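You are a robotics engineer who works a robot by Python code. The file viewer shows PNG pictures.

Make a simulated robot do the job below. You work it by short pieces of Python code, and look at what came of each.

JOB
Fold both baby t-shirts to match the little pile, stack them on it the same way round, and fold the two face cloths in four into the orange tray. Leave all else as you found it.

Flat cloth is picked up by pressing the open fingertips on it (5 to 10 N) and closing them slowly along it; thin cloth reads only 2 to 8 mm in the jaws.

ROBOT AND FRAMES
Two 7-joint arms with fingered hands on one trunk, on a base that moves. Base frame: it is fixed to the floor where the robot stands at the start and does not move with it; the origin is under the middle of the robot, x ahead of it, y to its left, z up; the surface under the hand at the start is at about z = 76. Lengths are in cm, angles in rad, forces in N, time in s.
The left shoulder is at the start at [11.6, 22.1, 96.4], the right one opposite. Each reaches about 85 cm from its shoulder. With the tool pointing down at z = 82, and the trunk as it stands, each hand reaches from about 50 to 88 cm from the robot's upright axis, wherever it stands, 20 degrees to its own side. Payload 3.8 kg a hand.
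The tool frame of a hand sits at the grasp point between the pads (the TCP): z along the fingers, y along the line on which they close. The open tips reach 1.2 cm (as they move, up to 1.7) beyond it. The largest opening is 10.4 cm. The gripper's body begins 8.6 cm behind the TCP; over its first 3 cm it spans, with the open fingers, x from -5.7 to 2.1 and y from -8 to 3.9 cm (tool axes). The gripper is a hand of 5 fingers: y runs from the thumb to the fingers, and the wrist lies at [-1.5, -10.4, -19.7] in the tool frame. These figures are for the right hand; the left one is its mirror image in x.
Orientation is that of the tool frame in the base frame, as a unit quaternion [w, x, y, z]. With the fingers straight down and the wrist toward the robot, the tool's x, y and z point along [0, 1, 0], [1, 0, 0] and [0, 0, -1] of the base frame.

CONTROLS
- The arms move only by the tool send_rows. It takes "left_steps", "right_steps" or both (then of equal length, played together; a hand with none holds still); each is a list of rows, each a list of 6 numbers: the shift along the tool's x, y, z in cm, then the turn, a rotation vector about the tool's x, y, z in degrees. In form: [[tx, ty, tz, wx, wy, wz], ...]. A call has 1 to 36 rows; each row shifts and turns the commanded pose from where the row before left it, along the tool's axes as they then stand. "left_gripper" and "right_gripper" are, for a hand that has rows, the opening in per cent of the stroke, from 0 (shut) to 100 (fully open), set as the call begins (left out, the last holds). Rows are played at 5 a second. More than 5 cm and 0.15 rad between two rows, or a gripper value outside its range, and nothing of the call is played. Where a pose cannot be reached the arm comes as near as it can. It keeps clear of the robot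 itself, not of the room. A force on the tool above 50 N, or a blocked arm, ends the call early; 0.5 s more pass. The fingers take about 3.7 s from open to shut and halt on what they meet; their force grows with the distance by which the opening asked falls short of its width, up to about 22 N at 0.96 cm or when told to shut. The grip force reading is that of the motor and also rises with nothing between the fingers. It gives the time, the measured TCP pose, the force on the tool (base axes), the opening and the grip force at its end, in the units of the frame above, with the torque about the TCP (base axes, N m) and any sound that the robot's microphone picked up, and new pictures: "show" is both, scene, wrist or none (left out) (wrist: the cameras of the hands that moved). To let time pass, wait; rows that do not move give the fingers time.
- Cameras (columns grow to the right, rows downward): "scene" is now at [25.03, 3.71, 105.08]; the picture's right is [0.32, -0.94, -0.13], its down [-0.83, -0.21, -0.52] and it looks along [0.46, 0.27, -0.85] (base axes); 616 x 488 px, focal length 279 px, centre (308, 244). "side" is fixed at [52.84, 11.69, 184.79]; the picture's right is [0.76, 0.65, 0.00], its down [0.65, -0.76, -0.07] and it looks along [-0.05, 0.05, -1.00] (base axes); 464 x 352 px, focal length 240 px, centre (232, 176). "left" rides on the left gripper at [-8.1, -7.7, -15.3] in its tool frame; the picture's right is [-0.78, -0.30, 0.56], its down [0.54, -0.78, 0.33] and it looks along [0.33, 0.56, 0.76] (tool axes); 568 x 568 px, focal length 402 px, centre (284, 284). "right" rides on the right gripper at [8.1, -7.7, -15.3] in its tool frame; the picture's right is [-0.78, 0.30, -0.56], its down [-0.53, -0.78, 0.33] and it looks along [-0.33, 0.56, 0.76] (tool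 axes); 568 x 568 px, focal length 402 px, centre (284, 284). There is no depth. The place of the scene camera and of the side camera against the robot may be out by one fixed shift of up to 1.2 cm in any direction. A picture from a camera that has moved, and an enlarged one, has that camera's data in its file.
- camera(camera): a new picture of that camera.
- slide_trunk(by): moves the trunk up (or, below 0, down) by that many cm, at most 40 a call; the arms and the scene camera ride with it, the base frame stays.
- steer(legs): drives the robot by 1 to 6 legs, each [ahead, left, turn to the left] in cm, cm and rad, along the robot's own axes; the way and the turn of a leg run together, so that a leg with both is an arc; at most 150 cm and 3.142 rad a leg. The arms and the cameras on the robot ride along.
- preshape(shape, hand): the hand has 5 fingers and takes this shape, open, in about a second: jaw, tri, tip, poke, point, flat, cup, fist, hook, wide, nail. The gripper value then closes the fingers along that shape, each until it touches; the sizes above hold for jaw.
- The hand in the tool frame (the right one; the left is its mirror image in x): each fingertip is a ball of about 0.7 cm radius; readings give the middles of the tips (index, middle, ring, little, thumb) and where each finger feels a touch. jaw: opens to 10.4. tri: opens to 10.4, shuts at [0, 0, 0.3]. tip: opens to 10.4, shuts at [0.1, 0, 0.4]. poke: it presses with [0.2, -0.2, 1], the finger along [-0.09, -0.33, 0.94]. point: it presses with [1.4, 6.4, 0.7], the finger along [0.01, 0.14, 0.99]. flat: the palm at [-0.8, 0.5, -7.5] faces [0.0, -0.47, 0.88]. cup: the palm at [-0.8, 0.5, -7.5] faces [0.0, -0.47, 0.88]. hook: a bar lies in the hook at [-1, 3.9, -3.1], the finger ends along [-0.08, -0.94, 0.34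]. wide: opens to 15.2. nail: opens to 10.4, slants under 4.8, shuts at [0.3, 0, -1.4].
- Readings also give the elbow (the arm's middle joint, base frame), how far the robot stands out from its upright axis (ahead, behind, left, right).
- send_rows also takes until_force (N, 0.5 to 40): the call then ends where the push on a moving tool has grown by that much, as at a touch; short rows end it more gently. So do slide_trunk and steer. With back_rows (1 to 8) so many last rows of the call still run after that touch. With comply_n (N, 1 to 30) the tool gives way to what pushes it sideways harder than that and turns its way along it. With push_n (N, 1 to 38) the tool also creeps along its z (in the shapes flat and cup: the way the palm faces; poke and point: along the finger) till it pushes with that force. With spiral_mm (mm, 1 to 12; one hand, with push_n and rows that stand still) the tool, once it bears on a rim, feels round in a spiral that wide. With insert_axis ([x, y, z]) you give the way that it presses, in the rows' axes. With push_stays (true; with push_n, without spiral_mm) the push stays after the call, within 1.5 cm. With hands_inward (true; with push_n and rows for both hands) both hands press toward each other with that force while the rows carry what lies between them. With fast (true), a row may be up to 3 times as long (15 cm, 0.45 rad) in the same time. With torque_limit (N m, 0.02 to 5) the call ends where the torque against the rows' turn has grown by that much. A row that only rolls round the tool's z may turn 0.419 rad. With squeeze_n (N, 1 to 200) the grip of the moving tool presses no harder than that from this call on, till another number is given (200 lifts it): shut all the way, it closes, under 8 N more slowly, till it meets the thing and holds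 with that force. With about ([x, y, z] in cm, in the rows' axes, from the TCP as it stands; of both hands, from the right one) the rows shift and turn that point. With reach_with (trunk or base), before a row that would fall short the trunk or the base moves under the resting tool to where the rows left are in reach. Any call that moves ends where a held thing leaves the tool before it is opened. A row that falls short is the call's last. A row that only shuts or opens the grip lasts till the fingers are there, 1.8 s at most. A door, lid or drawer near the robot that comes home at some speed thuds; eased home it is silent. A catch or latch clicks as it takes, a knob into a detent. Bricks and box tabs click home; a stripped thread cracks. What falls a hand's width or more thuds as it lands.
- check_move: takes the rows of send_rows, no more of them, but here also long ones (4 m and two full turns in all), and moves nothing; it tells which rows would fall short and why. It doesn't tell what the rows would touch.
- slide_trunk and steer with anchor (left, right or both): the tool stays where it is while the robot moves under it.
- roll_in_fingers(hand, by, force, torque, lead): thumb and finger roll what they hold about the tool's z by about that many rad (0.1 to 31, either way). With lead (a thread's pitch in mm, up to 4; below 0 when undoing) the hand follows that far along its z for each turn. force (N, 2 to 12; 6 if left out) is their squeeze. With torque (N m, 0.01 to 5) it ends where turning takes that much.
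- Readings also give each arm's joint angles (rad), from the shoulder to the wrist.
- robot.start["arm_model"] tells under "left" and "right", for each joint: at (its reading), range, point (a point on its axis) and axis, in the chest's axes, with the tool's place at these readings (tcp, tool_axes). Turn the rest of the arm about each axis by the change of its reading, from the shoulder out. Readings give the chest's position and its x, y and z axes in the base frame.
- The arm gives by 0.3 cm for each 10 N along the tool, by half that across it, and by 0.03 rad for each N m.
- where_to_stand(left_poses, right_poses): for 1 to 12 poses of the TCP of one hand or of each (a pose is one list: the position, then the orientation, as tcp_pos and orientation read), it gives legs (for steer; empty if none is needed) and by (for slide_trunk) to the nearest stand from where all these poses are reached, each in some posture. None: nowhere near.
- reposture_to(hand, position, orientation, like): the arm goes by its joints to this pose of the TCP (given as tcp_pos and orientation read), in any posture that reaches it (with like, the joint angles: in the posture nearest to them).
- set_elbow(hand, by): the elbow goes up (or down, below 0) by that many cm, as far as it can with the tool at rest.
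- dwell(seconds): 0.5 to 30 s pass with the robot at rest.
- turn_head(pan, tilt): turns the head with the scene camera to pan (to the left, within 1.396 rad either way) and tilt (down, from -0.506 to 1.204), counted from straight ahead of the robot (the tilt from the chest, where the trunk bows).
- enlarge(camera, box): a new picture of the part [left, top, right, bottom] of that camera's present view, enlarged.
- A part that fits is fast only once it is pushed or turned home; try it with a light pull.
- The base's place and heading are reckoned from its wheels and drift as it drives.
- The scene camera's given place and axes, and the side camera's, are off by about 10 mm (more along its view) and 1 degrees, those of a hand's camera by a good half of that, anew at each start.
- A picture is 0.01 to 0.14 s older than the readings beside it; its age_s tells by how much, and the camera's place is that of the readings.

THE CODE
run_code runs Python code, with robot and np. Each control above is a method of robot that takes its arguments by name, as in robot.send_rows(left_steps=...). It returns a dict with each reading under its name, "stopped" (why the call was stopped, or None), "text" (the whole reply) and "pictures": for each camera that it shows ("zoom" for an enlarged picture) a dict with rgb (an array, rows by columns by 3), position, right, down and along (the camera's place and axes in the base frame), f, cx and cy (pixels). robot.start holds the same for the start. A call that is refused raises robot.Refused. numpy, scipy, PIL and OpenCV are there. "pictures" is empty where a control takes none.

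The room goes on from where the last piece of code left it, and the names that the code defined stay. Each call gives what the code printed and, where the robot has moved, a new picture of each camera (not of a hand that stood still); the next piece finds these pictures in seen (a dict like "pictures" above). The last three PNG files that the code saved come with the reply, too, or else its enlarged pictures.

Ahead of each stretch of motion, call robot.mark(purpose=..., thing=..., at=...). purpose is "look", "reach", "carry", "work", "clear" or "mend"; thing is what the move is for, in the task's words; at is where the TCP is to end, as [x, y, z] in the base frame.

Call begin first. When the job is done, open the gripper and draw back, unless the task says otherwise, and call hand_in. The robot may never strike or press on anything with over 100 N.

Request:
begin()

```text
The code runs in /workdir/runs/start0.
t: 0.0
left_tcp_pos: [46.89, 36.95, 93.92]
left_orientation: [0.0, 0.705, 0.709, 0.004]
left_ft_force: [0.0, 0.0, 0.0]
left_moment: [0.0, 0.0, 0.0]
left_finger_gap: 10.37
left_grasp_force: 0.1
left_shape: jaw
left_fingertips: [[-0.61, 5.84, 0.33], [1.18, 5.93, 0.36], [2.74, 6.08, -0.08], [4.34, 5.75, -1.87], [0.04, -5.93, 0.18]]
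left_joint angles: [0.555, 1.351, 0.532, 2.176, 1.426, -1.717, 0.487]
left_elbow: [15.01, 50.9, 91.99]
right_tcp_pos: [58.56, -12.64, 93.38]
right_orientation: [0.001, 0.707, 0.707, -0.001]
right_ft_force: [0.0, 0.0, 0.0]
right_moment: [0.0, 0.0, 0.0]
right_finger_gap: 10.37
right_grasp_force: 0.1
right_shape: jaw
right_fingertips: [[0.63, 5.84, 0.31], [-1.15, 5.97, 0.47], [-2.78, 6.01, -0.04], [-4.27, 5.67, -1.92], [-0.01, -5.92, 0.18]]
right_joint angles: [2.023, 0.771, -1.15, 1.904, 1.183, -1.695, 1.019]
right_elbow: [34.3, -40.5, 99.09]
trunk travel left (down, up): [-7.1, 38.5]
robot x, y, heading: [-0.31, -0.2, -0.001]
stands out: [66.0, 32.0, 58.0, 48.0]
chest position: [7.94, -0.0, 97.9]
chest axes: [[0.9266, -0.0001, -0.3761], [0.0001, 1.0, -0.0001], [0.3761, 0.0, 0.9266]]
head pan, tilt: [0.351, 0.66]
at 0 s; pictures: scene, right, left, side
```

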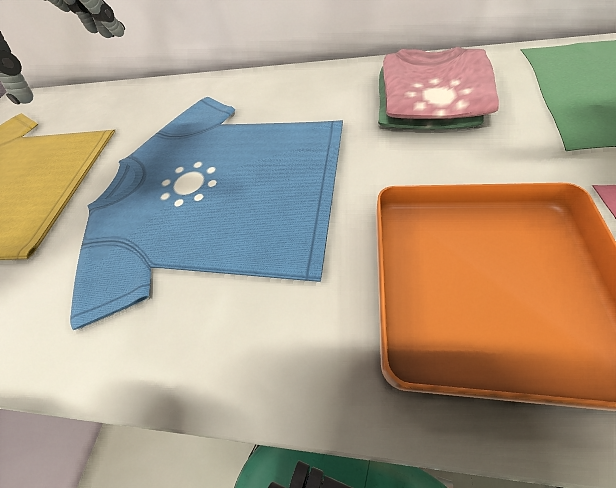

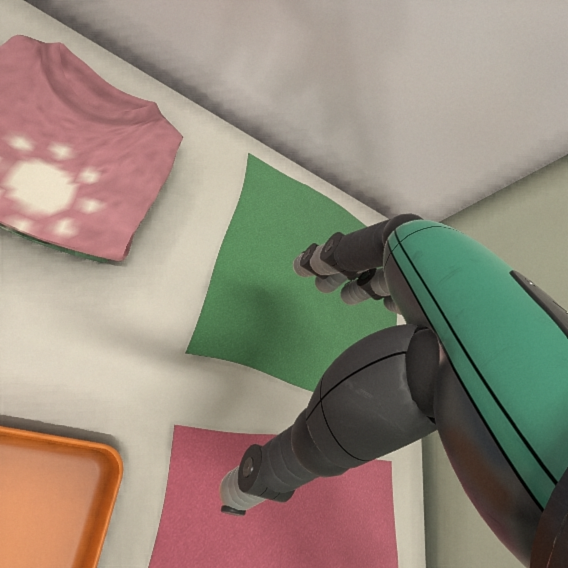

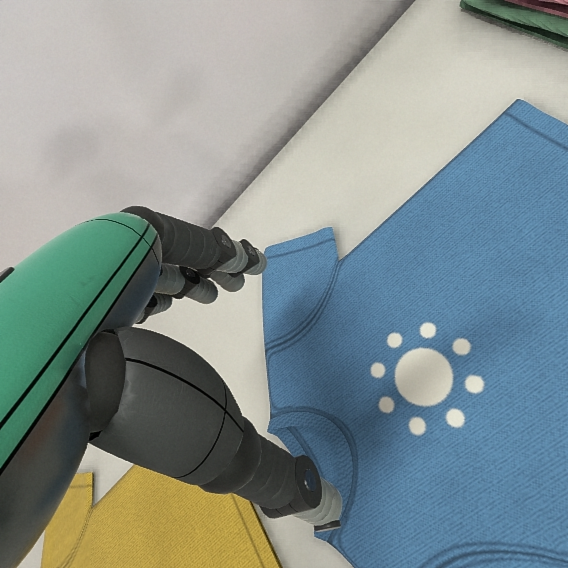

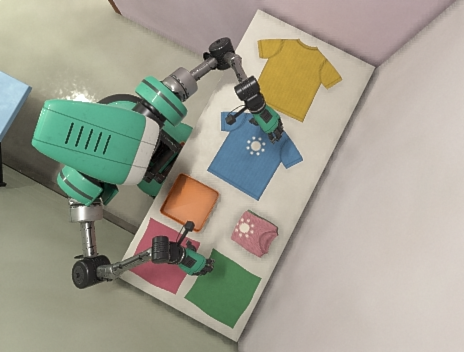

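```python
import json, os
print(robot.start.keys())
for k,v in robot.start['pictures'].items():
    print(k, {kk:(vv if kk!='rgb' else vv.shape) for kk,vv in v.items()})
print(robot.start['arm_model'])
a=robot.enlarge(camera='side', box=[220,0,380,160])
b=robot.enlarge(camera='side', box=[200,90,320,210])
c=robot.enlarge(camera='side', box=[120,160,300,340])
print(a['text'])
```

```text
dict_keys(['stopped', 'text', 't', 'left_tcp_pos', 'left_orientation', 'left_ft_force', 'left_moment', 'left_finger_gap', 'left_grasp_force', 'left_shape', 'left_fingertips', 'left_joint angles', 'left_elbow', 'right_tcp_pos', 'right_orientation', 'right_ft_force', 'right_moment', 'right_finger_gap', 'right_grasp_force', 'right_shape', 'right_fingertips', 'right_joint angles', 'right_elbow', 'trunk travel left (down, up)', 'robot x, y, heading', 'stands out', 'chest position', 'chest axes', 'head pan, tilt', 'pictures', 'arm_model'])
scene {'position': array([ 25.03,   3.71, 105.08]), 'right': array([ 0.3188, -0.939 , -0.1294]), 'down': array([-0.8303, -0.2108, -0.5159]), 'along': array([ 0.4572,  0.2719, -0.8468]), 'f': 279.2, 'cx': 308.0, 'cy': 244.0, 'age_s': 0.089, 'rgb': (488, 616, 3)}
right {'position': array([ 50.83,  -4.49, 108.6 ]), 'right': array([ 0.2958, -0.7742,  0.5596]), 'down': array([-0.7777, -0.5353, -0.3295]), 'along': array([ 0.5547, -0.3377, -0.7604]), 'f': 401.6, 'cx': 284.0, 'cy': 284.0, 'age_s': 0.09, 'rgb': (568, 568, 3)}
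left {'position': array([ 39.23,  28.67, 109.07]), 'right': array([-0.2909, -0.7742, -0.5621]), 'down': array([-0.7775,  0.5337, -0.3328]), 'along': array([ 0.5575,  0.3403, -0.7572]), 'f': 401.6, 'cx': 284.0, 'cy': 284.0, 'age_s': 0.071, 'rgb': (568, 568, 3)}
side {'position': array([ 52.84,  11.69, 184.79]), 'right': array([0.7603, 0.6495, 0.    ]), 'down': array([ 0.6479, -0.7584, -0.0712]), 'along': array([-0.0462,  0.0541, -0.9975]), 'f': 239.5, 'cx': 232.0, 'cy': 176.0, 'age_s': 0.09, 'rgb': (352, 464, 3)}
{'left': {'at': [0.55449, 1.35071, 0.53233, 2.17555, 1.42558, -1.71705, 0.48677], 'range': [[-1.15192, 2.96706], [-0.40143, 2.56563], [-2.56563, 2.56563], [0.03491, 2.51327], [-2.86234, 2.86234], [-2.00713, 2.00713], [-3.00197, 3.00197]], 'point': [[3.96, 15.2, 0.02], [3.96, 22.1, 0.02], [4.96, 30.65, -1.61], [8.71, 50.93, -2.81], [13.17, 48.62, 6.87], [20.36, 38.28, 25.27], [25.09, 38.32, 22.47]], 'axis': [[0.0, -1.0, -0.0001], [0.85, 0.0, 0.5268], [-0.115, -0.9759, 0.1856], [0.8744, -0.1881, -0.4474], [-0.3224, 0.4637, -0.8252], [-0.2324, -0.8839, -0.4059], [-0.8608, -0.0074, 0.5088]], 'slides': [False, False, False, False, False, False, False], 'tcp': [37.54, 36.94, 11.01], 'tool_axes': [[-0.0064, 1.0, 0.0037], [0.9244, 0.0045, 0.3813], [0.3813, 0.0058, -0.9245]]}, 'right': {'at': [2.02249, 0.77109, -1.15052, 1.90328, 1.18316, -1.69471, 1.01892], 'range': [[-1.15192, 2.96706], [-0.40143, 2.56563], [-2.56563, 2.56563], [0.03491, 2.51327], [-2.86234, 2.86234], [-2.00713, 2.00713], [-3.00197, 3.00197]], 'point': [[3.96, -15.21, 0.01], [3.96, -22.12, 0.01], [9.61, -28.22, 2.76], [23.96, -40.53, 11.07], [27.85, -32.97, 17.89], [31.46, -14.09, 29.21], [36.18, -14.1, 26.39]], 'axis': [[0.0, -1.0, -0.0001], [0.4368, 0.0001, -0.8995], [0.6451, -0.6969, 0.3132], [-0.6546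, -0.2926, 0.697], [0.1619, 0.8464, 0.5074], [0.4361, -0.5226, 0.7326], [0.8584, -0.0028, -0.513]], 'slides': [False, False, False, False, False, False, False], 'tcp': [48.57, -12.66, 14.87], 'tool_axes': [[0.0014, 1.0, -0.0031], [0.9263, -0.0001, 0.3768], [0.3768, -0.0034, -0.9263]]}}
2.20 times; it has an f, cx and cy of its own
at 0 s; pictures: 002_zoom.png, 003_zoom.png, 004_zoom.png
```

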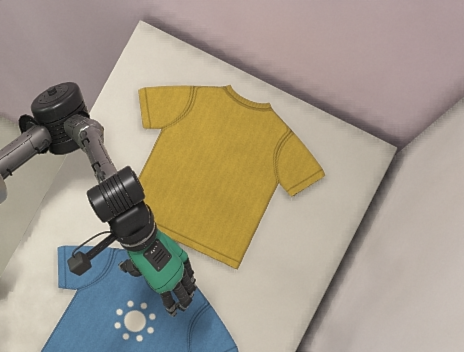

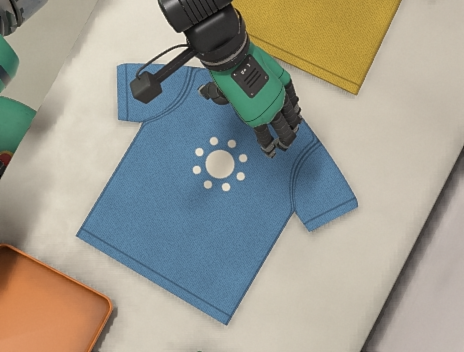

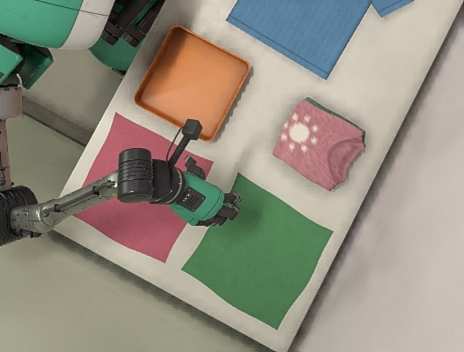

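```python
import cv2
from PIL import Image, ImageDraw
def proj(p, P):
    P=np.asarray(P,float); d=P-p['position']
    z=d@p['along']
    return np.stack([p['cx']+p['f']*(d@p['right'])/z, p['cy']+p['f']*(d@p['down'])/z],-1)
def ray(p,u,v):
    return p['along']+p['right']*(u-p['cx'])/p['f']+p['down']*(v-p['cy'])/p['f']
def bp(p,u,v,z=76.0):
    r=ray(p,u,v); t=(z-p['position'][2])/r[2]
    return p['position']+t*r
def ortho(p,x0,x1,y0,y1,z=76.0,s=10,grid=5,name=None):
    # image: up = +x, left = +y
    H=int((x1-x0)*s); W=int((y1-y0)*s)
    xs=x1-(np.arange(H)+.5)/s; ys=y1-(np.arange(W)+.5)/s
    X,Y=np.meshgrid(xs,ys,indexing='ij')
    P=np.stack([X,Y,np.full_like(X,z)],-1)
    uv=proj(p,P).astype(np.float32)
    beh=((P-p['position'])@p['along'])<=0
    uv[beh]=-10
    im=cv2.remap(np.ascontiguousarray(p['rgb']),uv[...,0]-.5,uv[...,1]-.5,cv2.INTER_CUBIC)
    raw=im.copy()
    if grid:
        ov=im.copy()
        for x in np.arange(np.ceil(x0/grid)*grid,x1,grid):
            r=int((x1-x)*s); cv2.line(ov,(0,r),(W,r),(0,0,0),1)
        for y in np.arange(np.ceil(y0/grid)*grid,y1,grid):
            c=int((y1-y)*s); cv2.line(ov,(c,0),(c,H),(0,0,0),1)
        im=cv2.addWeighted(ov,0.25,im,0.75,0)
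        for x in np.arange(np.ceil(x0/grid)*grid,x1,grid):
            r=int((x1-x)*s); cv2.putText(im,'%g'%x,(1,r-1),0,0.38,(255,0,0),1)
        for y in np.arange(np.ceil(y0/grid)*grid,y1,grid):
            c=int((y1-y)*s); cv2.putText(im,'%g'%y,(c+1,10),0,0.38,(0,0,255),1)
    if name: Image.fromarray(im).save(name)
    return raw
S0=robot.start['pictures']
side=robot.enlarge(camera='side', box=[110,0,390,350])['pictures']['zoom']
ortho(side,10,100,-65,100,s=8,name='o_side.png')
ortho(S0['scene'],15,90,-25,80,s=10,name='o_scene.png')
z=robot.enlarge(camera='scene', box=[360,30,520,150])['pictures']['zoom']
Image.fromarray(z['rgb']).save('pile.png')
```

```text
at 0 s; pictures: o_side.png, o_scene.png, pile.png
```

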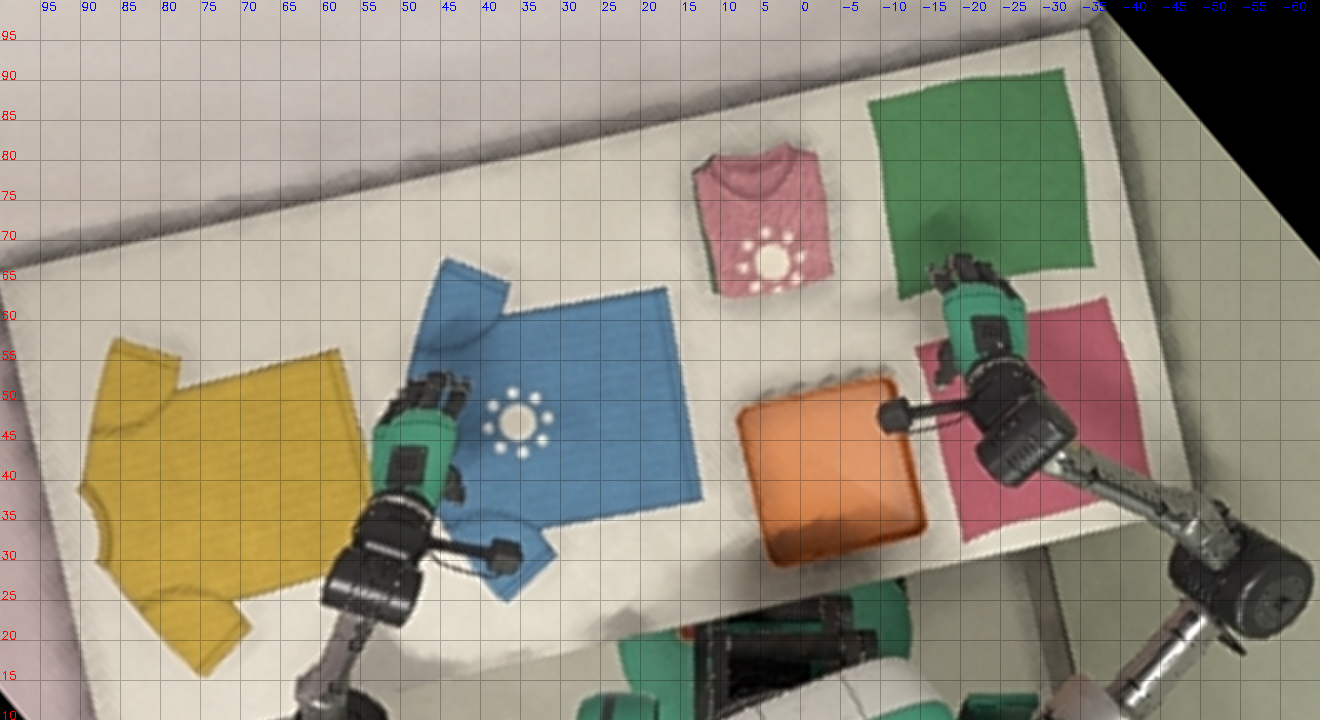

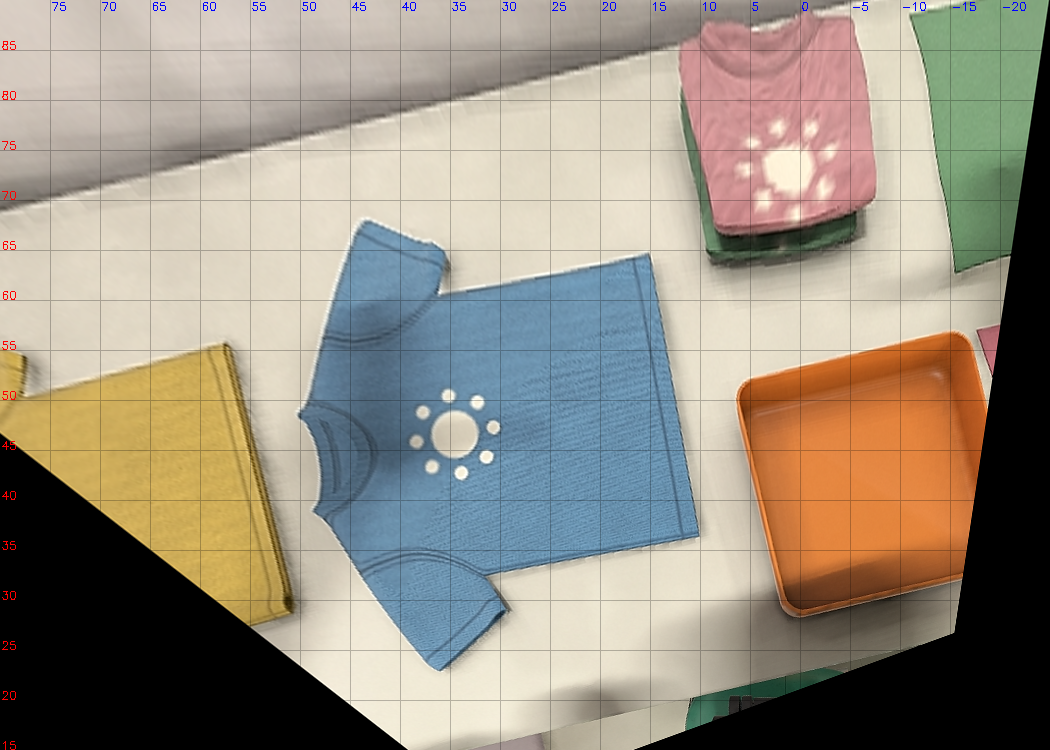

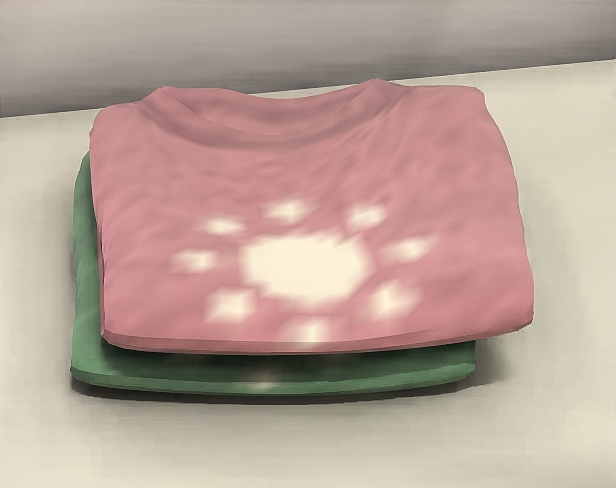

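```python
im=Image.fromarray(S0['side']['rgb']).resize((464*3,352*3),Image.BICUBIC); im.save('side3.png')
ortho(S0['side'],-120,130,-120,170,z=0,s=4,grid=20,name='floor.png')
z=robot.enlarge(camera='right', box=[0,0,290,290])['pictures']['zoom']
Image.fromarray(z['rgb']).save('pile2.png')
```

```text
at 0 s; pictures: side3.png, floor.png, pile2.png
```

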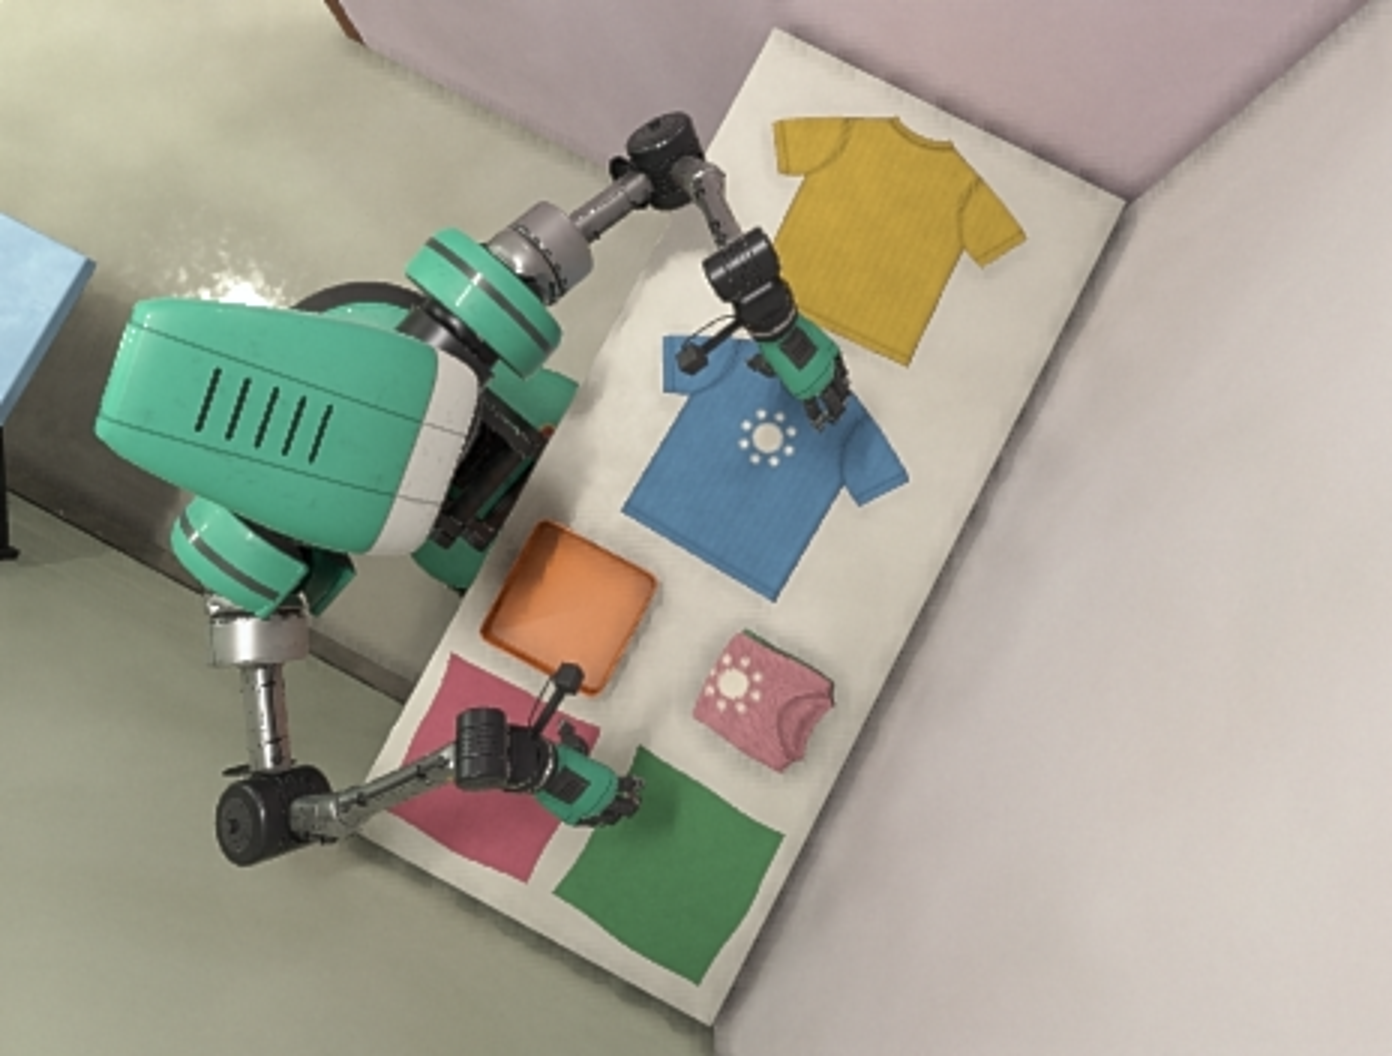

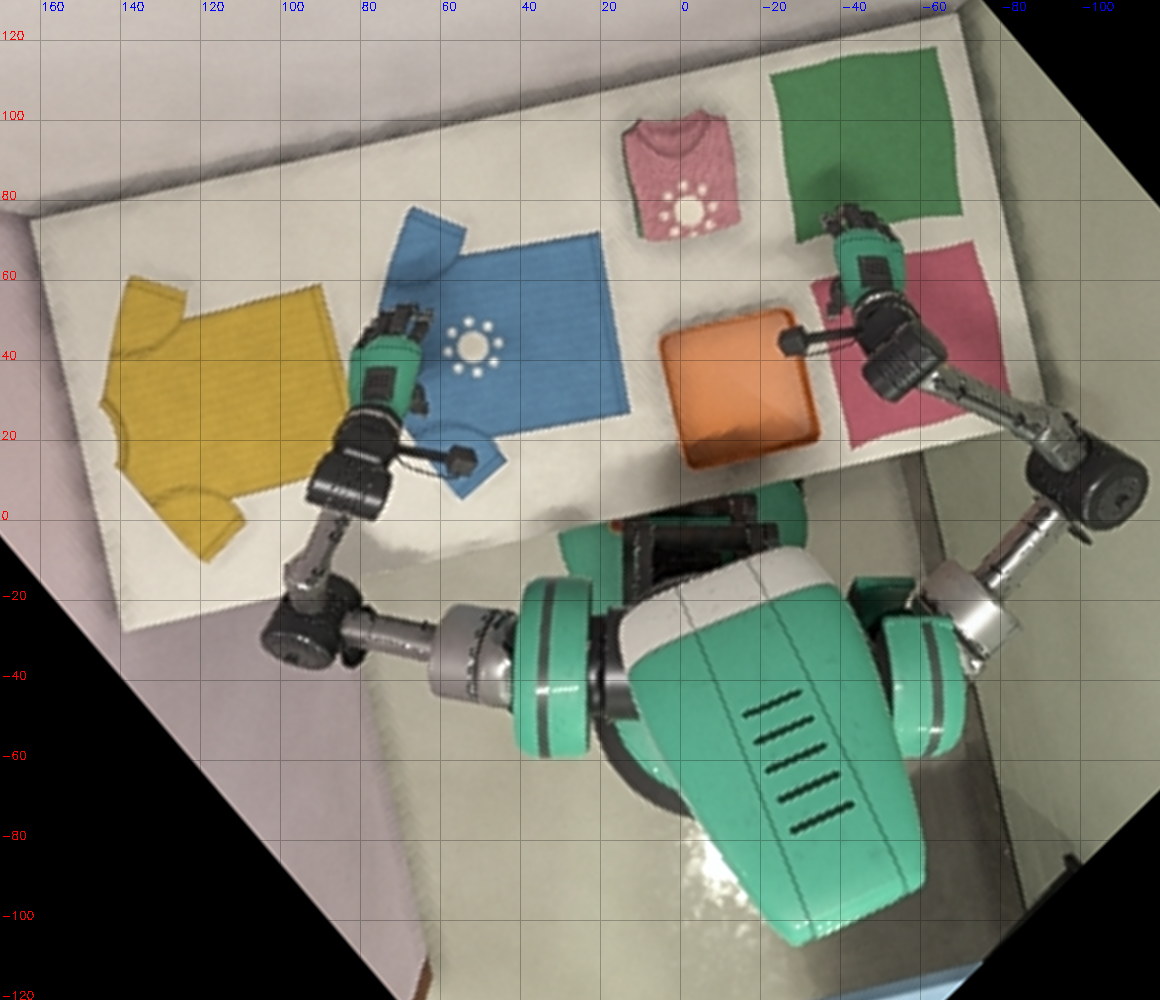

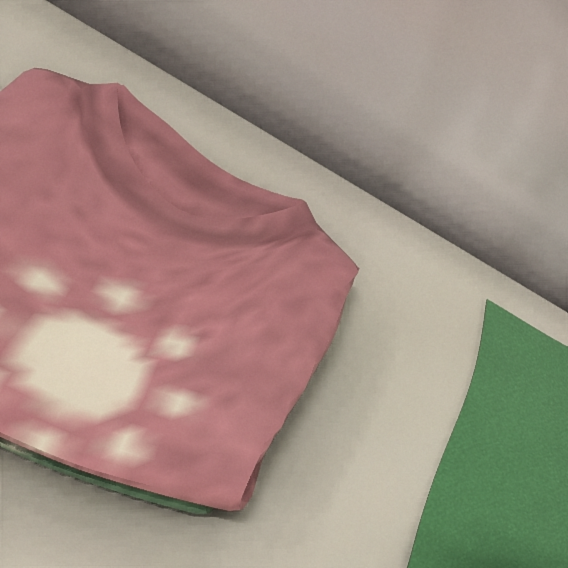

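```python
from scipy.spatial.transform import Rotation as Rot
from scipy.optimize import least_squares
def q2R(q): return Rot.from_quat([q[1],q[2],q[3],q[0]]).as_matrix()
def R2q(R):
    q=Rot.from_matrix(R).as_quat(); return [float(q[3]),float(q[0]),float(q[1]),float(q[2])]
AM=robot.start['arm_model']
def fk(h,q):
    m=AM[h]; R=np.eye(3); t=np.zeros(3); pts=[]
    for i in range(7):
        p=np.array(m['point'][i]); a=np.array(m['axis'][i]); a=a/np.linalg.norm(a)
        pts.append(R@p+t)
        Ri=Rot.from_rotvec(a*(q[i]-m['at'][i])).as_matrix()
        t=t+R@(p-Ri@p); R=R@Ri
    return R@np.array(m['tcp'])+t, R@np.array(m['tool_axes']).T, np.array(pts)
st=robot.start
Cp=np.array(st['chest position']); CR=np.array(st['chest axes']).T
for h in ('left','right'):
    p,R,pts=fk(h,st[h+'_joint angles'])
    print(h,Cp+CR@p, np.round(Cp+pts@CR.T,1))
    print(np.round(np.linalg.norm(np.diff(pts,axis=0),axis=1),1))
# table corners in side camera
sd=S0['side']
for n,(u,v) in dict(nl=(776/3,28/3),fl=(1128/3,203/3),fr=(711/3,1025/3),nr=(347/3,826/3)).items(): print(n,bp(sd,u,v).round(1))
for zz in (40,60,75): print('blue furniture',zz,bp(sd,95/3,262/3,zz).round(1),bp(sd,0,425/3,zz).round(1))
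r=robot.check_move(left_steps=[[0,0,15,0,0,0]],right_steps=[[0,0,15,0,0,0]]); print(r)
```

```text
left [46.86198628 36.9157442  93.98805603] [[ 11.6  15.2  96.4]
 [ 11.6  22.1  96.4]
 [ 11.9  30.7  94.5]
 [ 15.   50.9  92. ]
 [ 22.7  48.6  99.3]
 [ 36.3  38.3 113.7]
 [ 39.6  38.3 109.3]]
[ 6.9  8.8 20.7 10.9 22.3  5.5]
right [ 58.52121947 -12.65117242  93.45475272] [[ 11.6 -15.2  96.4]
 [ 11.6 -22.1  96.4]
 [ 17.9 -28.2  96.8]
 [ 34.3 -40.5  99.2]
 [ 40.5 -33.  104. ]
 [ 48.  -14.1 113.2]
 [ 51.4 -14.1 108.8]]
[ 6.9  8.8 20.7 10.9 22.3  5.5]
nl [ 5.5 86.8 76. ]
fl [ 66.1 100.5  76. ]
fr [ 96.3 -35.8  76. ]
nr [ 37.3 -49.3  76. ]
blue furniture 40 [-84.6 -19.4  40. ] [-75.6 -56.7  40. ]
blue furniture 60 [-65.6 -15.1  60. ] [-57.8 -47.3  60. ]
blue furniture 75 [-51.4 -11.9  75. ] [-44.5 -40.2  75. ]
{'stopped': None, 'text': 'every row is in reach\nleft fingertips at the last pose, as now bent (base frame): [[52.8, 36.5, 78.7], [52.8, 38.2, 78.6], [52.9, 39.9, 79.0], [52.6, 41.3, 80.9], [41.1, 37.0, 78.7]]\nright fingertips at the last pose, as now bent (base frame): [[64.3, -12.1, 78.1], [64.4, -13.8, 78.0], [64.4, -15.5, 78.4], [64.2, -17.0, 80.3], [52.6, -12.7, 78.2]]', 'every row is in reach': '', 'left fingertips at the last pose, as now bent (base frame)': [[52.8, 36.5, 78.7], [52.8, 38.2, 78.6], [52.9, 39.9, 79.0], [52.6, 41.3, 80.9], [41.1, 37.0, 78.7]], 'right fingertips at the last pose, as now bent (base frame)': [[64.3, -12.1, 78.1], [64.4, -13.8, 78.0], [64.4, -15.5, 78.4], [64.2, -17.0, 80.3], [52.6, -12.7, 78.2]], 'pictures': {}}
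at 0 s; pictures: scene, side
```

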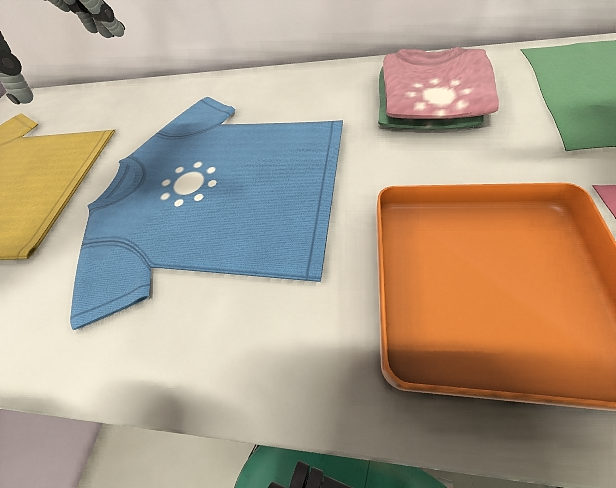

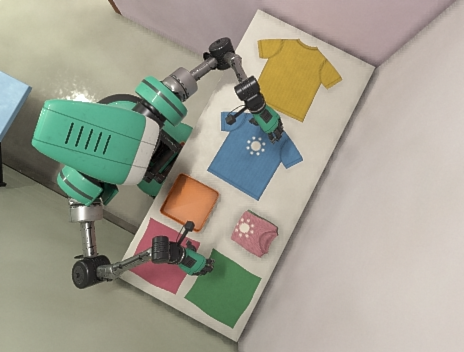

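```python
z=robot.enlarge(camera='side', box=[120,105,220,215])['pictures']['zoom']; Image.fromarray(z['rgb']).resize((928,704),Image.BICUBIC).save('a.png')
z=robot.enlarge(camera='scene', box=[200,380,460,488])['pictures']['zoom']; Image.fromarray(z['rgb']).save('b.png')
z=robot.enlarge(camera='side', box=[0,50,110,210])['pictures']['zoom']; Image.fromarray(z['rgb']).resize((928,704),Image.BICUBIC).save('c.png')
PHI=np.radians(12.6)
TU=np.array([np.cos(PHI),np.sin(PHI),0]); TV=np.array([-np.sin(PHI),np.cos(PHI),0]); TZ=np.array([0,0,1.])
TM=np.stack([TU,TV,TZ],1)
def W(p): return TM@np.asarray(p,float)
def T(p): return TM.T@np.asarray(p,float)
R0=np.array([[0,1,0],[1,0,0],[0,0,-1.]]).T
def Rz(a): return Rot.from_euler('z',a,degrees=True).as_matrix()
def ori(yaw=0,pitch=0,roll=0):
    # yaw: to the left from table-ahead; pitch: fingers swing ahead; roll about the pinch line
    return TM@Rz(yaw)@R0@Rot.from_euler('x',-pitch,degrees=True).as_matrix()@Rot.from_euler('y',roll,degrees=True).as_matrix()
def pose(p,R): return [float(x) for x in W(p)]+R2q(R)
for name,L,Rr in [('far',[pose([74,29,77],ori())],[pose([65,4,77],ori())]),
                 ('near',[pose([34,29,77],ori(-20))],[pose([42,4,77],ori(20))]),
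                 ('both',[pose([74,29,77],ori()),pose([34,29,77],ori(-20)),pose([70,29,120],ori(0,40))],[pose([65,4,77],ori()),pose([42,4,77],ori(20)),pose([70,4,112],ori(0,40))])]:
    print(name,robot.where_to_stand(left_poses=L,right_poses=Rr)['text'])
```

```text
far legs: [[7.5, 0.0, 0.0]]
by: 0.0
near legs: []
by: 20.0
both legs: [[15.0, -15.0, 0.0], [0.0, 0.0, 0.524]]
by: 0.0
at 0 s; pictures: scene, side, a.png, b.png, c.png
```

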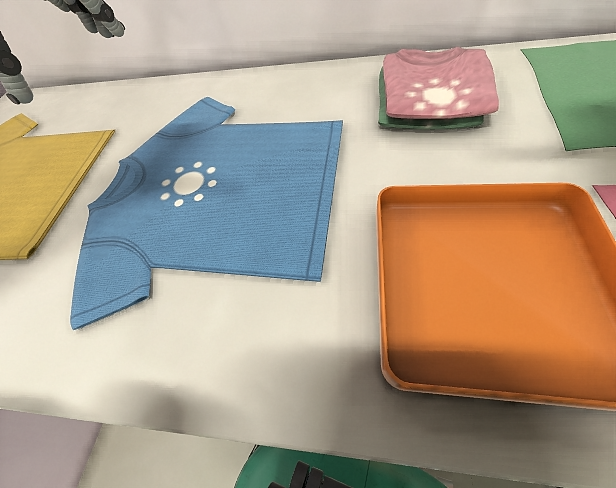

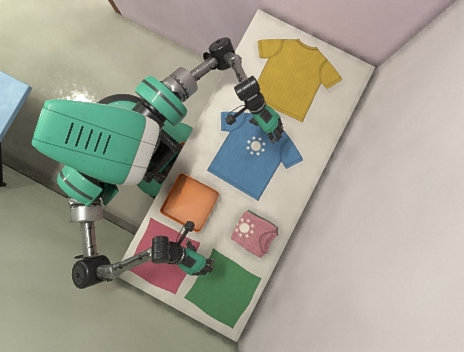

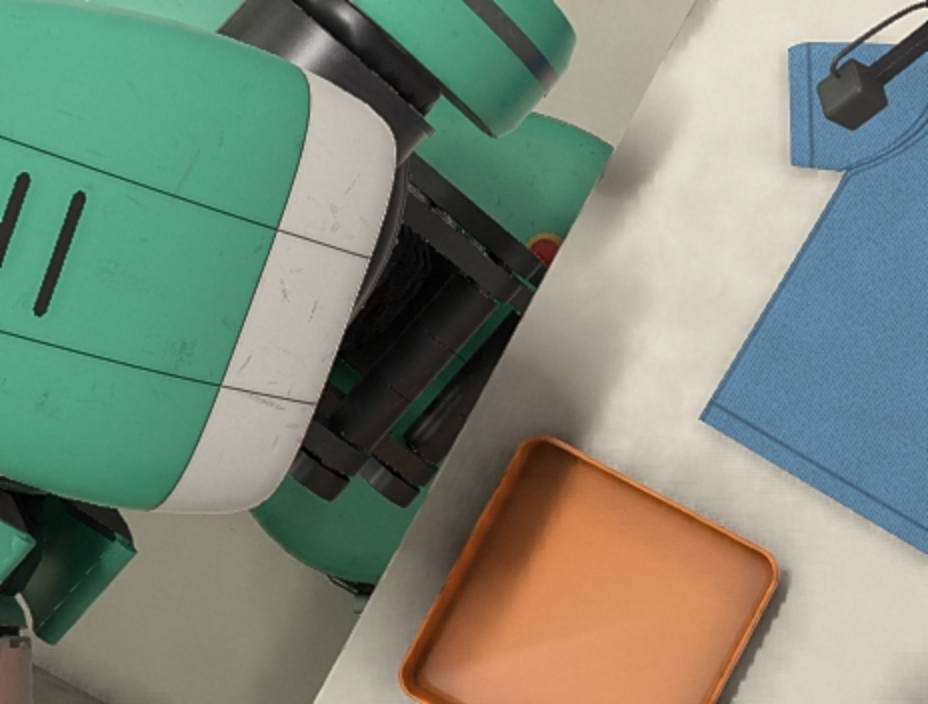

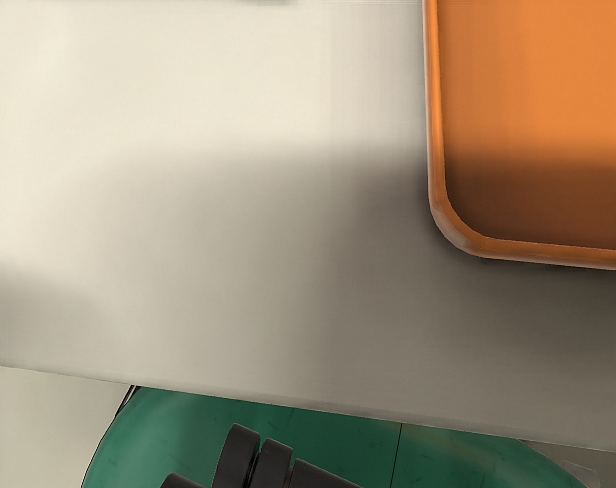

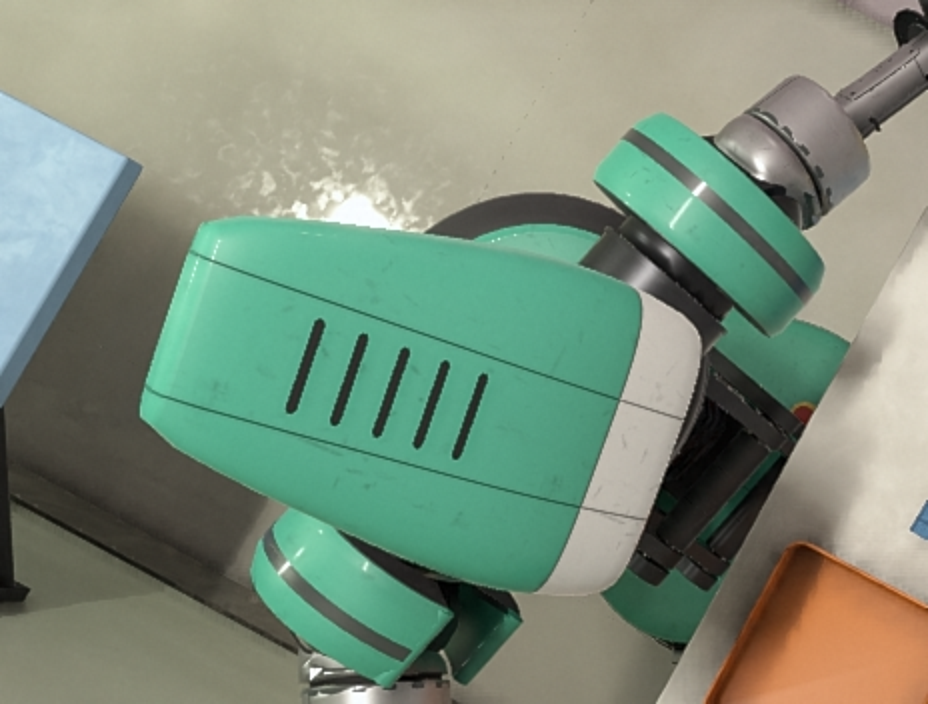

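```python
ST=dict(robot.start)
def cur(h): return T(ST[h+'_tcp_pos']), q2R(np.array(ST[h+'_orientation'])/np.linalg.norm(ST[h+'_orientation']))
def rel(p0,R0_,p1,R1):
    return list(R0_.T@(W(p1)-W(p0)))+list(np.degrees(Rot.from_matrix(R0_.T@R1).as_rotvec()))
def chk(h,p,R):
    p0,Rc=cur(h)
    return robot.check_move(**{h+'_steps':[[float(x) for x in rel(p0,Rc,np.array(p,float),R)]]})['text'].split('\n')[0]
for h,p in [('left',[74,29,77]),('left',[80,29,77]),('left',[85,29,77]),('left',[40,29,77]),('left',[45,29,77]),('right',[65,4,77]),('right',[70,4,77]),('right',[42,4,77])]:
    print(h,p,chk(h,p,ori()))
for h in ('left','right'):
    q=np.array(AM[h]['at'])
    for e in (0.035,0.3,0.6,1.0,2.0,2.5):
        q[3]=e; p,R,pts=fk(h,q); print(h,e,np.linalg.norm(pts[5]-pts[1]).round(1),end='; ')
    print()
```

```text
left [74, 29, 77] every row is in reach
left [80, 29, 77] every row is in reach
left [85, 29, 77] every row is in reach
left [40, 29, 77] left hand would fall short: row 1 (row 1: joint 4 at its end (1 is at the shoulder); short by 11.2 cm and 0.105 rad; the last pose is in reach with the trunk moved by 15.0 cm; with reach_with the robot looks for a place from which the rows are in reach)
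left [45, 29, 77] left hand would fall short: row 1 (row 1: joint 4 at its end (1 is at the shoulder); short by 6.6 cm and 0.07 rad; the last pose is in reach with the trunk moved by 10.0 cm; with reach_with the robot looks for a place from which the rows are in reach)
right [65, 4, 77] every row is in reach
right [70, 4, 77] every row is in reach
right [42, 4, 77] every row is in reach
left 0.035 62.1; left 0.3 62.2; left 0.6 61.0; left 1.0 57.3; left 2.0 38.6; left 2.5 25.4; 
right 0.035 62.1; right 0.3 62.2; right 0.6 61.0; right 1.0 57.3; right 2.0 38.6; right 2.5 25.4;
at 0 s; pictures: scene, side
```

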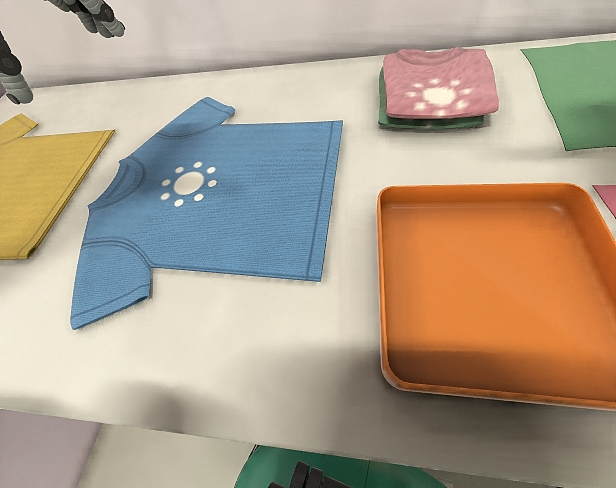

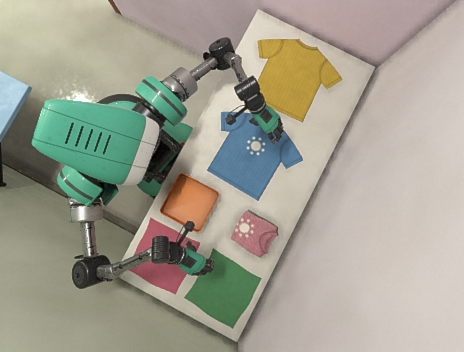

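```python
LOG=[]
def upd(r,show=True):
    for k,v in r.items():
        if k not in('pictures','text'): ST[k]=v
    LOG.append({k:v for k,v in r.items() if k!='pictures'})
    if show: rep(r)
    return r
def base():
    x,y,h=ST['robot x, y, heading']; p=T([x,y,0]); return p[0],p[1],np.degrees(h-PHI)
def rep(r=None):
    if r is not None and r.get('stopped'): print('STOPPED:',r['stopped'])
    for h in ('left','right'):
        p,R=cur(h)
        print(h,'tcp',p.round(1),'F',np.round(T(ST[h+'_ft_force']),1),'gap',ST[h+'_finger_gap'],'gf',ST[h+'_grasp_force'],'elb',T(ST[h+'_elbow']).round(0),'q',np.round(ST[h+'_joint angles'],2))
    print('t',ST['t'],'base',np.round(base(),1),'chest',T(ST['chest position']).round(1))
def drive(u,v,hd,**kw):
    # straight to (u,v,heading) in the table frame, as one arc
    bu,bv,bh=base(); a=np.radians(bh); d=np.array([u-bu,v-bv]); da=np.radians(hd-bh)
    loc=np.array([np.cos(a)*d[0]+np.sin(a)*d[1],-np.sin(a)*d[0]+np.cos(a)*d[1]])
    if abs(da)>1e-3:
        V=np.array([[np.sin(da),-(1-np.cos(da))],[1-np.cos(da),np.sin(da)]])/da
        loc=np.linalg.solve(V,loc)
    return upd(robot.steer(legs=[[float(loc[0]),float(loc[1]),float(da)]],**kw))
robot.mark(purpose='reach',thing='blue baby t-shirt',at=[float(x) for x in W([73,28,77])])
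r=upd(robot.slide_trunk(by=20)); print(r['text'])
r=drive(0,15,0); print(r['text'])
```

```text
left tcp [ 53.9  25.8 113.7] F [-0.5  0.1  0.4] gap 10.37 gf 0.1 elb [ 22.  46. 115.] q [ 0.84  1.29 -0.21  1.98  1.27 -1.59  0.45]
right tcp [ 54.5 -25.1 113.2] F [ 0.1 -0.  -0.2] gap 10.37 gf 0.0 elb [ 22. -40. 115.] q [ 1.41  0.52 -0.84  1.62  0.82 -1.74  0.74]
t 3.0 base [ -0.3  -0.1 -12.7] chest [-2.000e-01  1.000e-01  1.199e+02]
t: 3.0
left_tcp_pos: [46.98, 36.95, 113.74]
left_orientation: [-0.002, 0.706, 0.708, 0.004]
left_ft_force: [-0.5, 0.0, 0.4]
left_moment: [0.0, -0.04, 0.0]
left_finger_gap: 10.37
left_grasp_force: 0.1
left_shape: jaw
left_fingertips: [[-0.61, 5.84, 0.33], [1.18, 5.93, 0.36], [2.74, 6.08, -0.08], [4.34, 5.75, -1.87], [0.04, -5.93, 0.18]]
left_joint angles: [0.841, 1.293, -0.211, 1.981, 1.267, -1.588, 0.45]
left_elbow: [11.61, 50.0, 115.21]
right_tcp_pos: [58.69, -12.65, 113.18]
right_orientation: [0.002, 0.708, 0.707, -0.003]
right_ft_force: [0.1, 0.0, -0.2]
right_moment: [0.0, 0.0, 0.0]
right_finger_gap: 10.37
right_grasp_force: 0.0
right_shape: jaw
right_fingertips: [[0.63, 5.84, 0.31], [-1.15, 5.97, 0.47], [-2.78, 6.01, -0.04], [-4.27, 5.67, -1.92], [-0.01, -5.92, 0.18]]
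right_joint angles: [1.414, 0.517, -0.84, 1.616, 0.819, -1.738, 0.742]
right_elbow: [29.79, -34.6, 115.0]
trunk travel left (down, up): [-27.1, 18.5]
robot x, y, heading: [-0.3, -0.2, -0.001]
stands out: [66.0, 32.0, 57.0, 43.0]
chest position: [-0.21, 0.02, 119.92]
chest axes: [[0.9957, -0.0001, -0.0928], [0.0001, 1.0, -0.0002], [0.0928, 0.0002, 0.9957]]
head pan, tilt: [0.351, 0.66]
left tcp [ 47.   51.4 114. ] F [-0.1 -0.3  0.3] gap 10.37 gf 0.1 elb [ 12.  65. 115.] q [ 0.84  1.29 -0.21  1.98  1.27 -1.59  0.45]
right tcp [ 59.    1.8 113.3] F [-0.3 -0.7 -0.2] gap 10.37 gf 0.0 elb [ 30. -20. 115.] q [ 1.42  0.52 -0.84  1.62  0.82 -1.74  0.74]
t 4.7 base [ 0.2 14.7  0.2] chest [  0.   14.2 119.9]
t: 4.7
left_tcp_pos: [34.7, 60.38, 113.98]
left_orientation: [-0.003, 0.622, 0.783, 0.005]
left_ft_force: [0.0, -0.3, 0.3]
left_moment: [0.02, 0.01, 0.0]
left_finger_gap: 10.37
left_grasp_force: 0.1
left_shape: jaw
left_fingertips: [[-0.61, 5.84, 0.33], [1.18, 5.93, 0.36], [2.74, 6.08, -0.08], [4.34, 5.75, -1.87], [0.04, -5.93, 0.18]]
left_joint angles: [0.843, 1.293, -0.211, 1.983, 1.269, -1.59, 0.45]
left_elbow: [-2.71, 65.61, 115.31]
right_tcp_pos: [57.14, 14.63, 113.27]
right_orientation: [0.001, 0.624, 0.782, -0.001]
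right_ft_force: [-0.1, -0.7, -0.2]
right_moment: [0.08, -0.03, 0.02]
right_finger_gap: 10.37
right_grasp_force: 0.0
right_shape: jaw
right_fingertips: [[0.63, 5.84, 0.31], [-1.15, 5.97, 0.47], [-2.78, 6.01, -0.04], [-4.27, 5.67, -1.92], [-0.01, -5.92, 0.18]]
right_joint angles: [1.417, 0.517, -0.84, 1.616, 0.82, -1.74, 0.742]
right_elbow: [33.9, -12.91, 115.01]
trunk travel left (down, up): [-27.1, 18.6]
robot x, y, heading: [-3.04, 14.36, 0.224]
stands out: [66.0, 34.0, 57.0, 43.0]
chest position: [-3.08, 13.86, 119.9]
chest axes: [[0.9706, 0.2221, -0.0925], [-0.2228, 0.9749, 0.003], [0.0908, 0.0177, 0.9957]]
head pan, tilt: [0.351, 0.66]
at 5 s; pictures: scene, right, left, side
```

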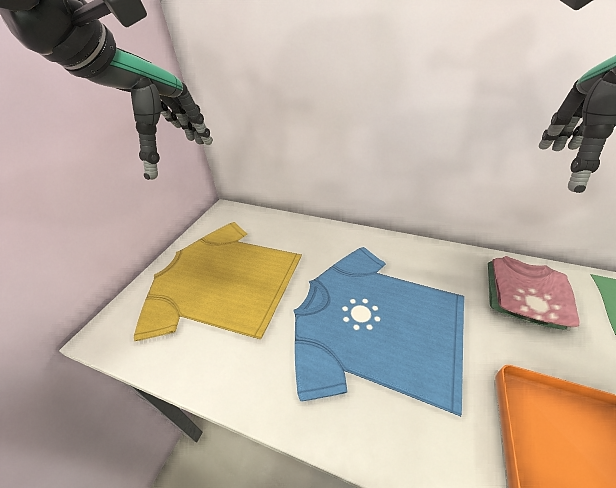

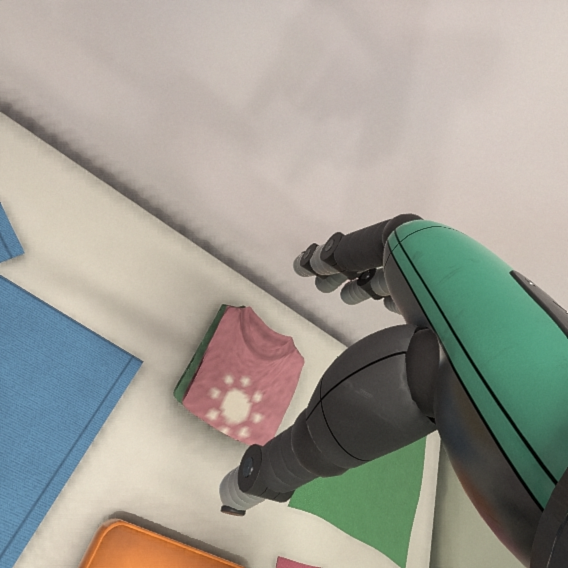

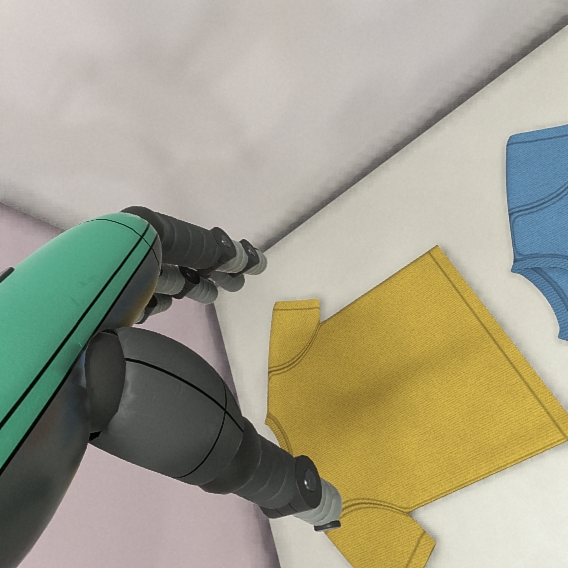

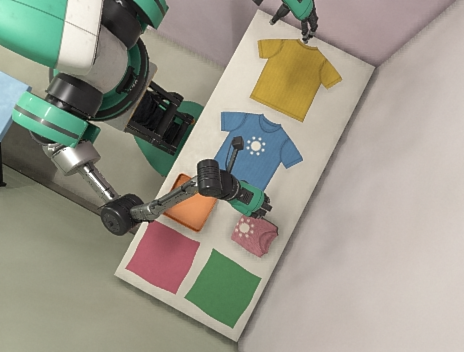

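```python
def tcam(p):
    q=dict(p)
    for k in ('position','right','down','along'): q[k]=T(p[k])
    return q
def ot(p,u0,u1,v0,v1,name,z=76.0,s=10,grid=5): return ortho(tcam(p),u0,u1,v0,v1,z=z,s=s,grid=grid,name=name)
S1=dict(seen)
side1=robot.enlarge(camera='side', box=[110,0,390,350])['pictures']['zoom']
ot(side1,18,92,-60,90,'a.png',s=9)
sc1=robot.enlarge(camera='scene', box=[50,150,616,488])['pictures']['zoom']
ot(sc1,18,92,-60,90,'b.png',s=9)
A=ortho(tcam(S1['left']),18,92,-60,90,s=9,name='l.png'); B=ortho(tcam(S1['right']),18,92,-60,90,s=9,name='r.png')
a=np.array(Image.open('l.png')); b=np.array(Image.open('r.png'))
c=a.copy(); c[:,int((90-30)*9):]=b[:,int((90-30)*9):]
os.remove('l.png'); os.remove('r.png')
Image.fromarray(c).save('c.png')
```

```text
at 5 s; pictures: a.png, b.png, c.png
```

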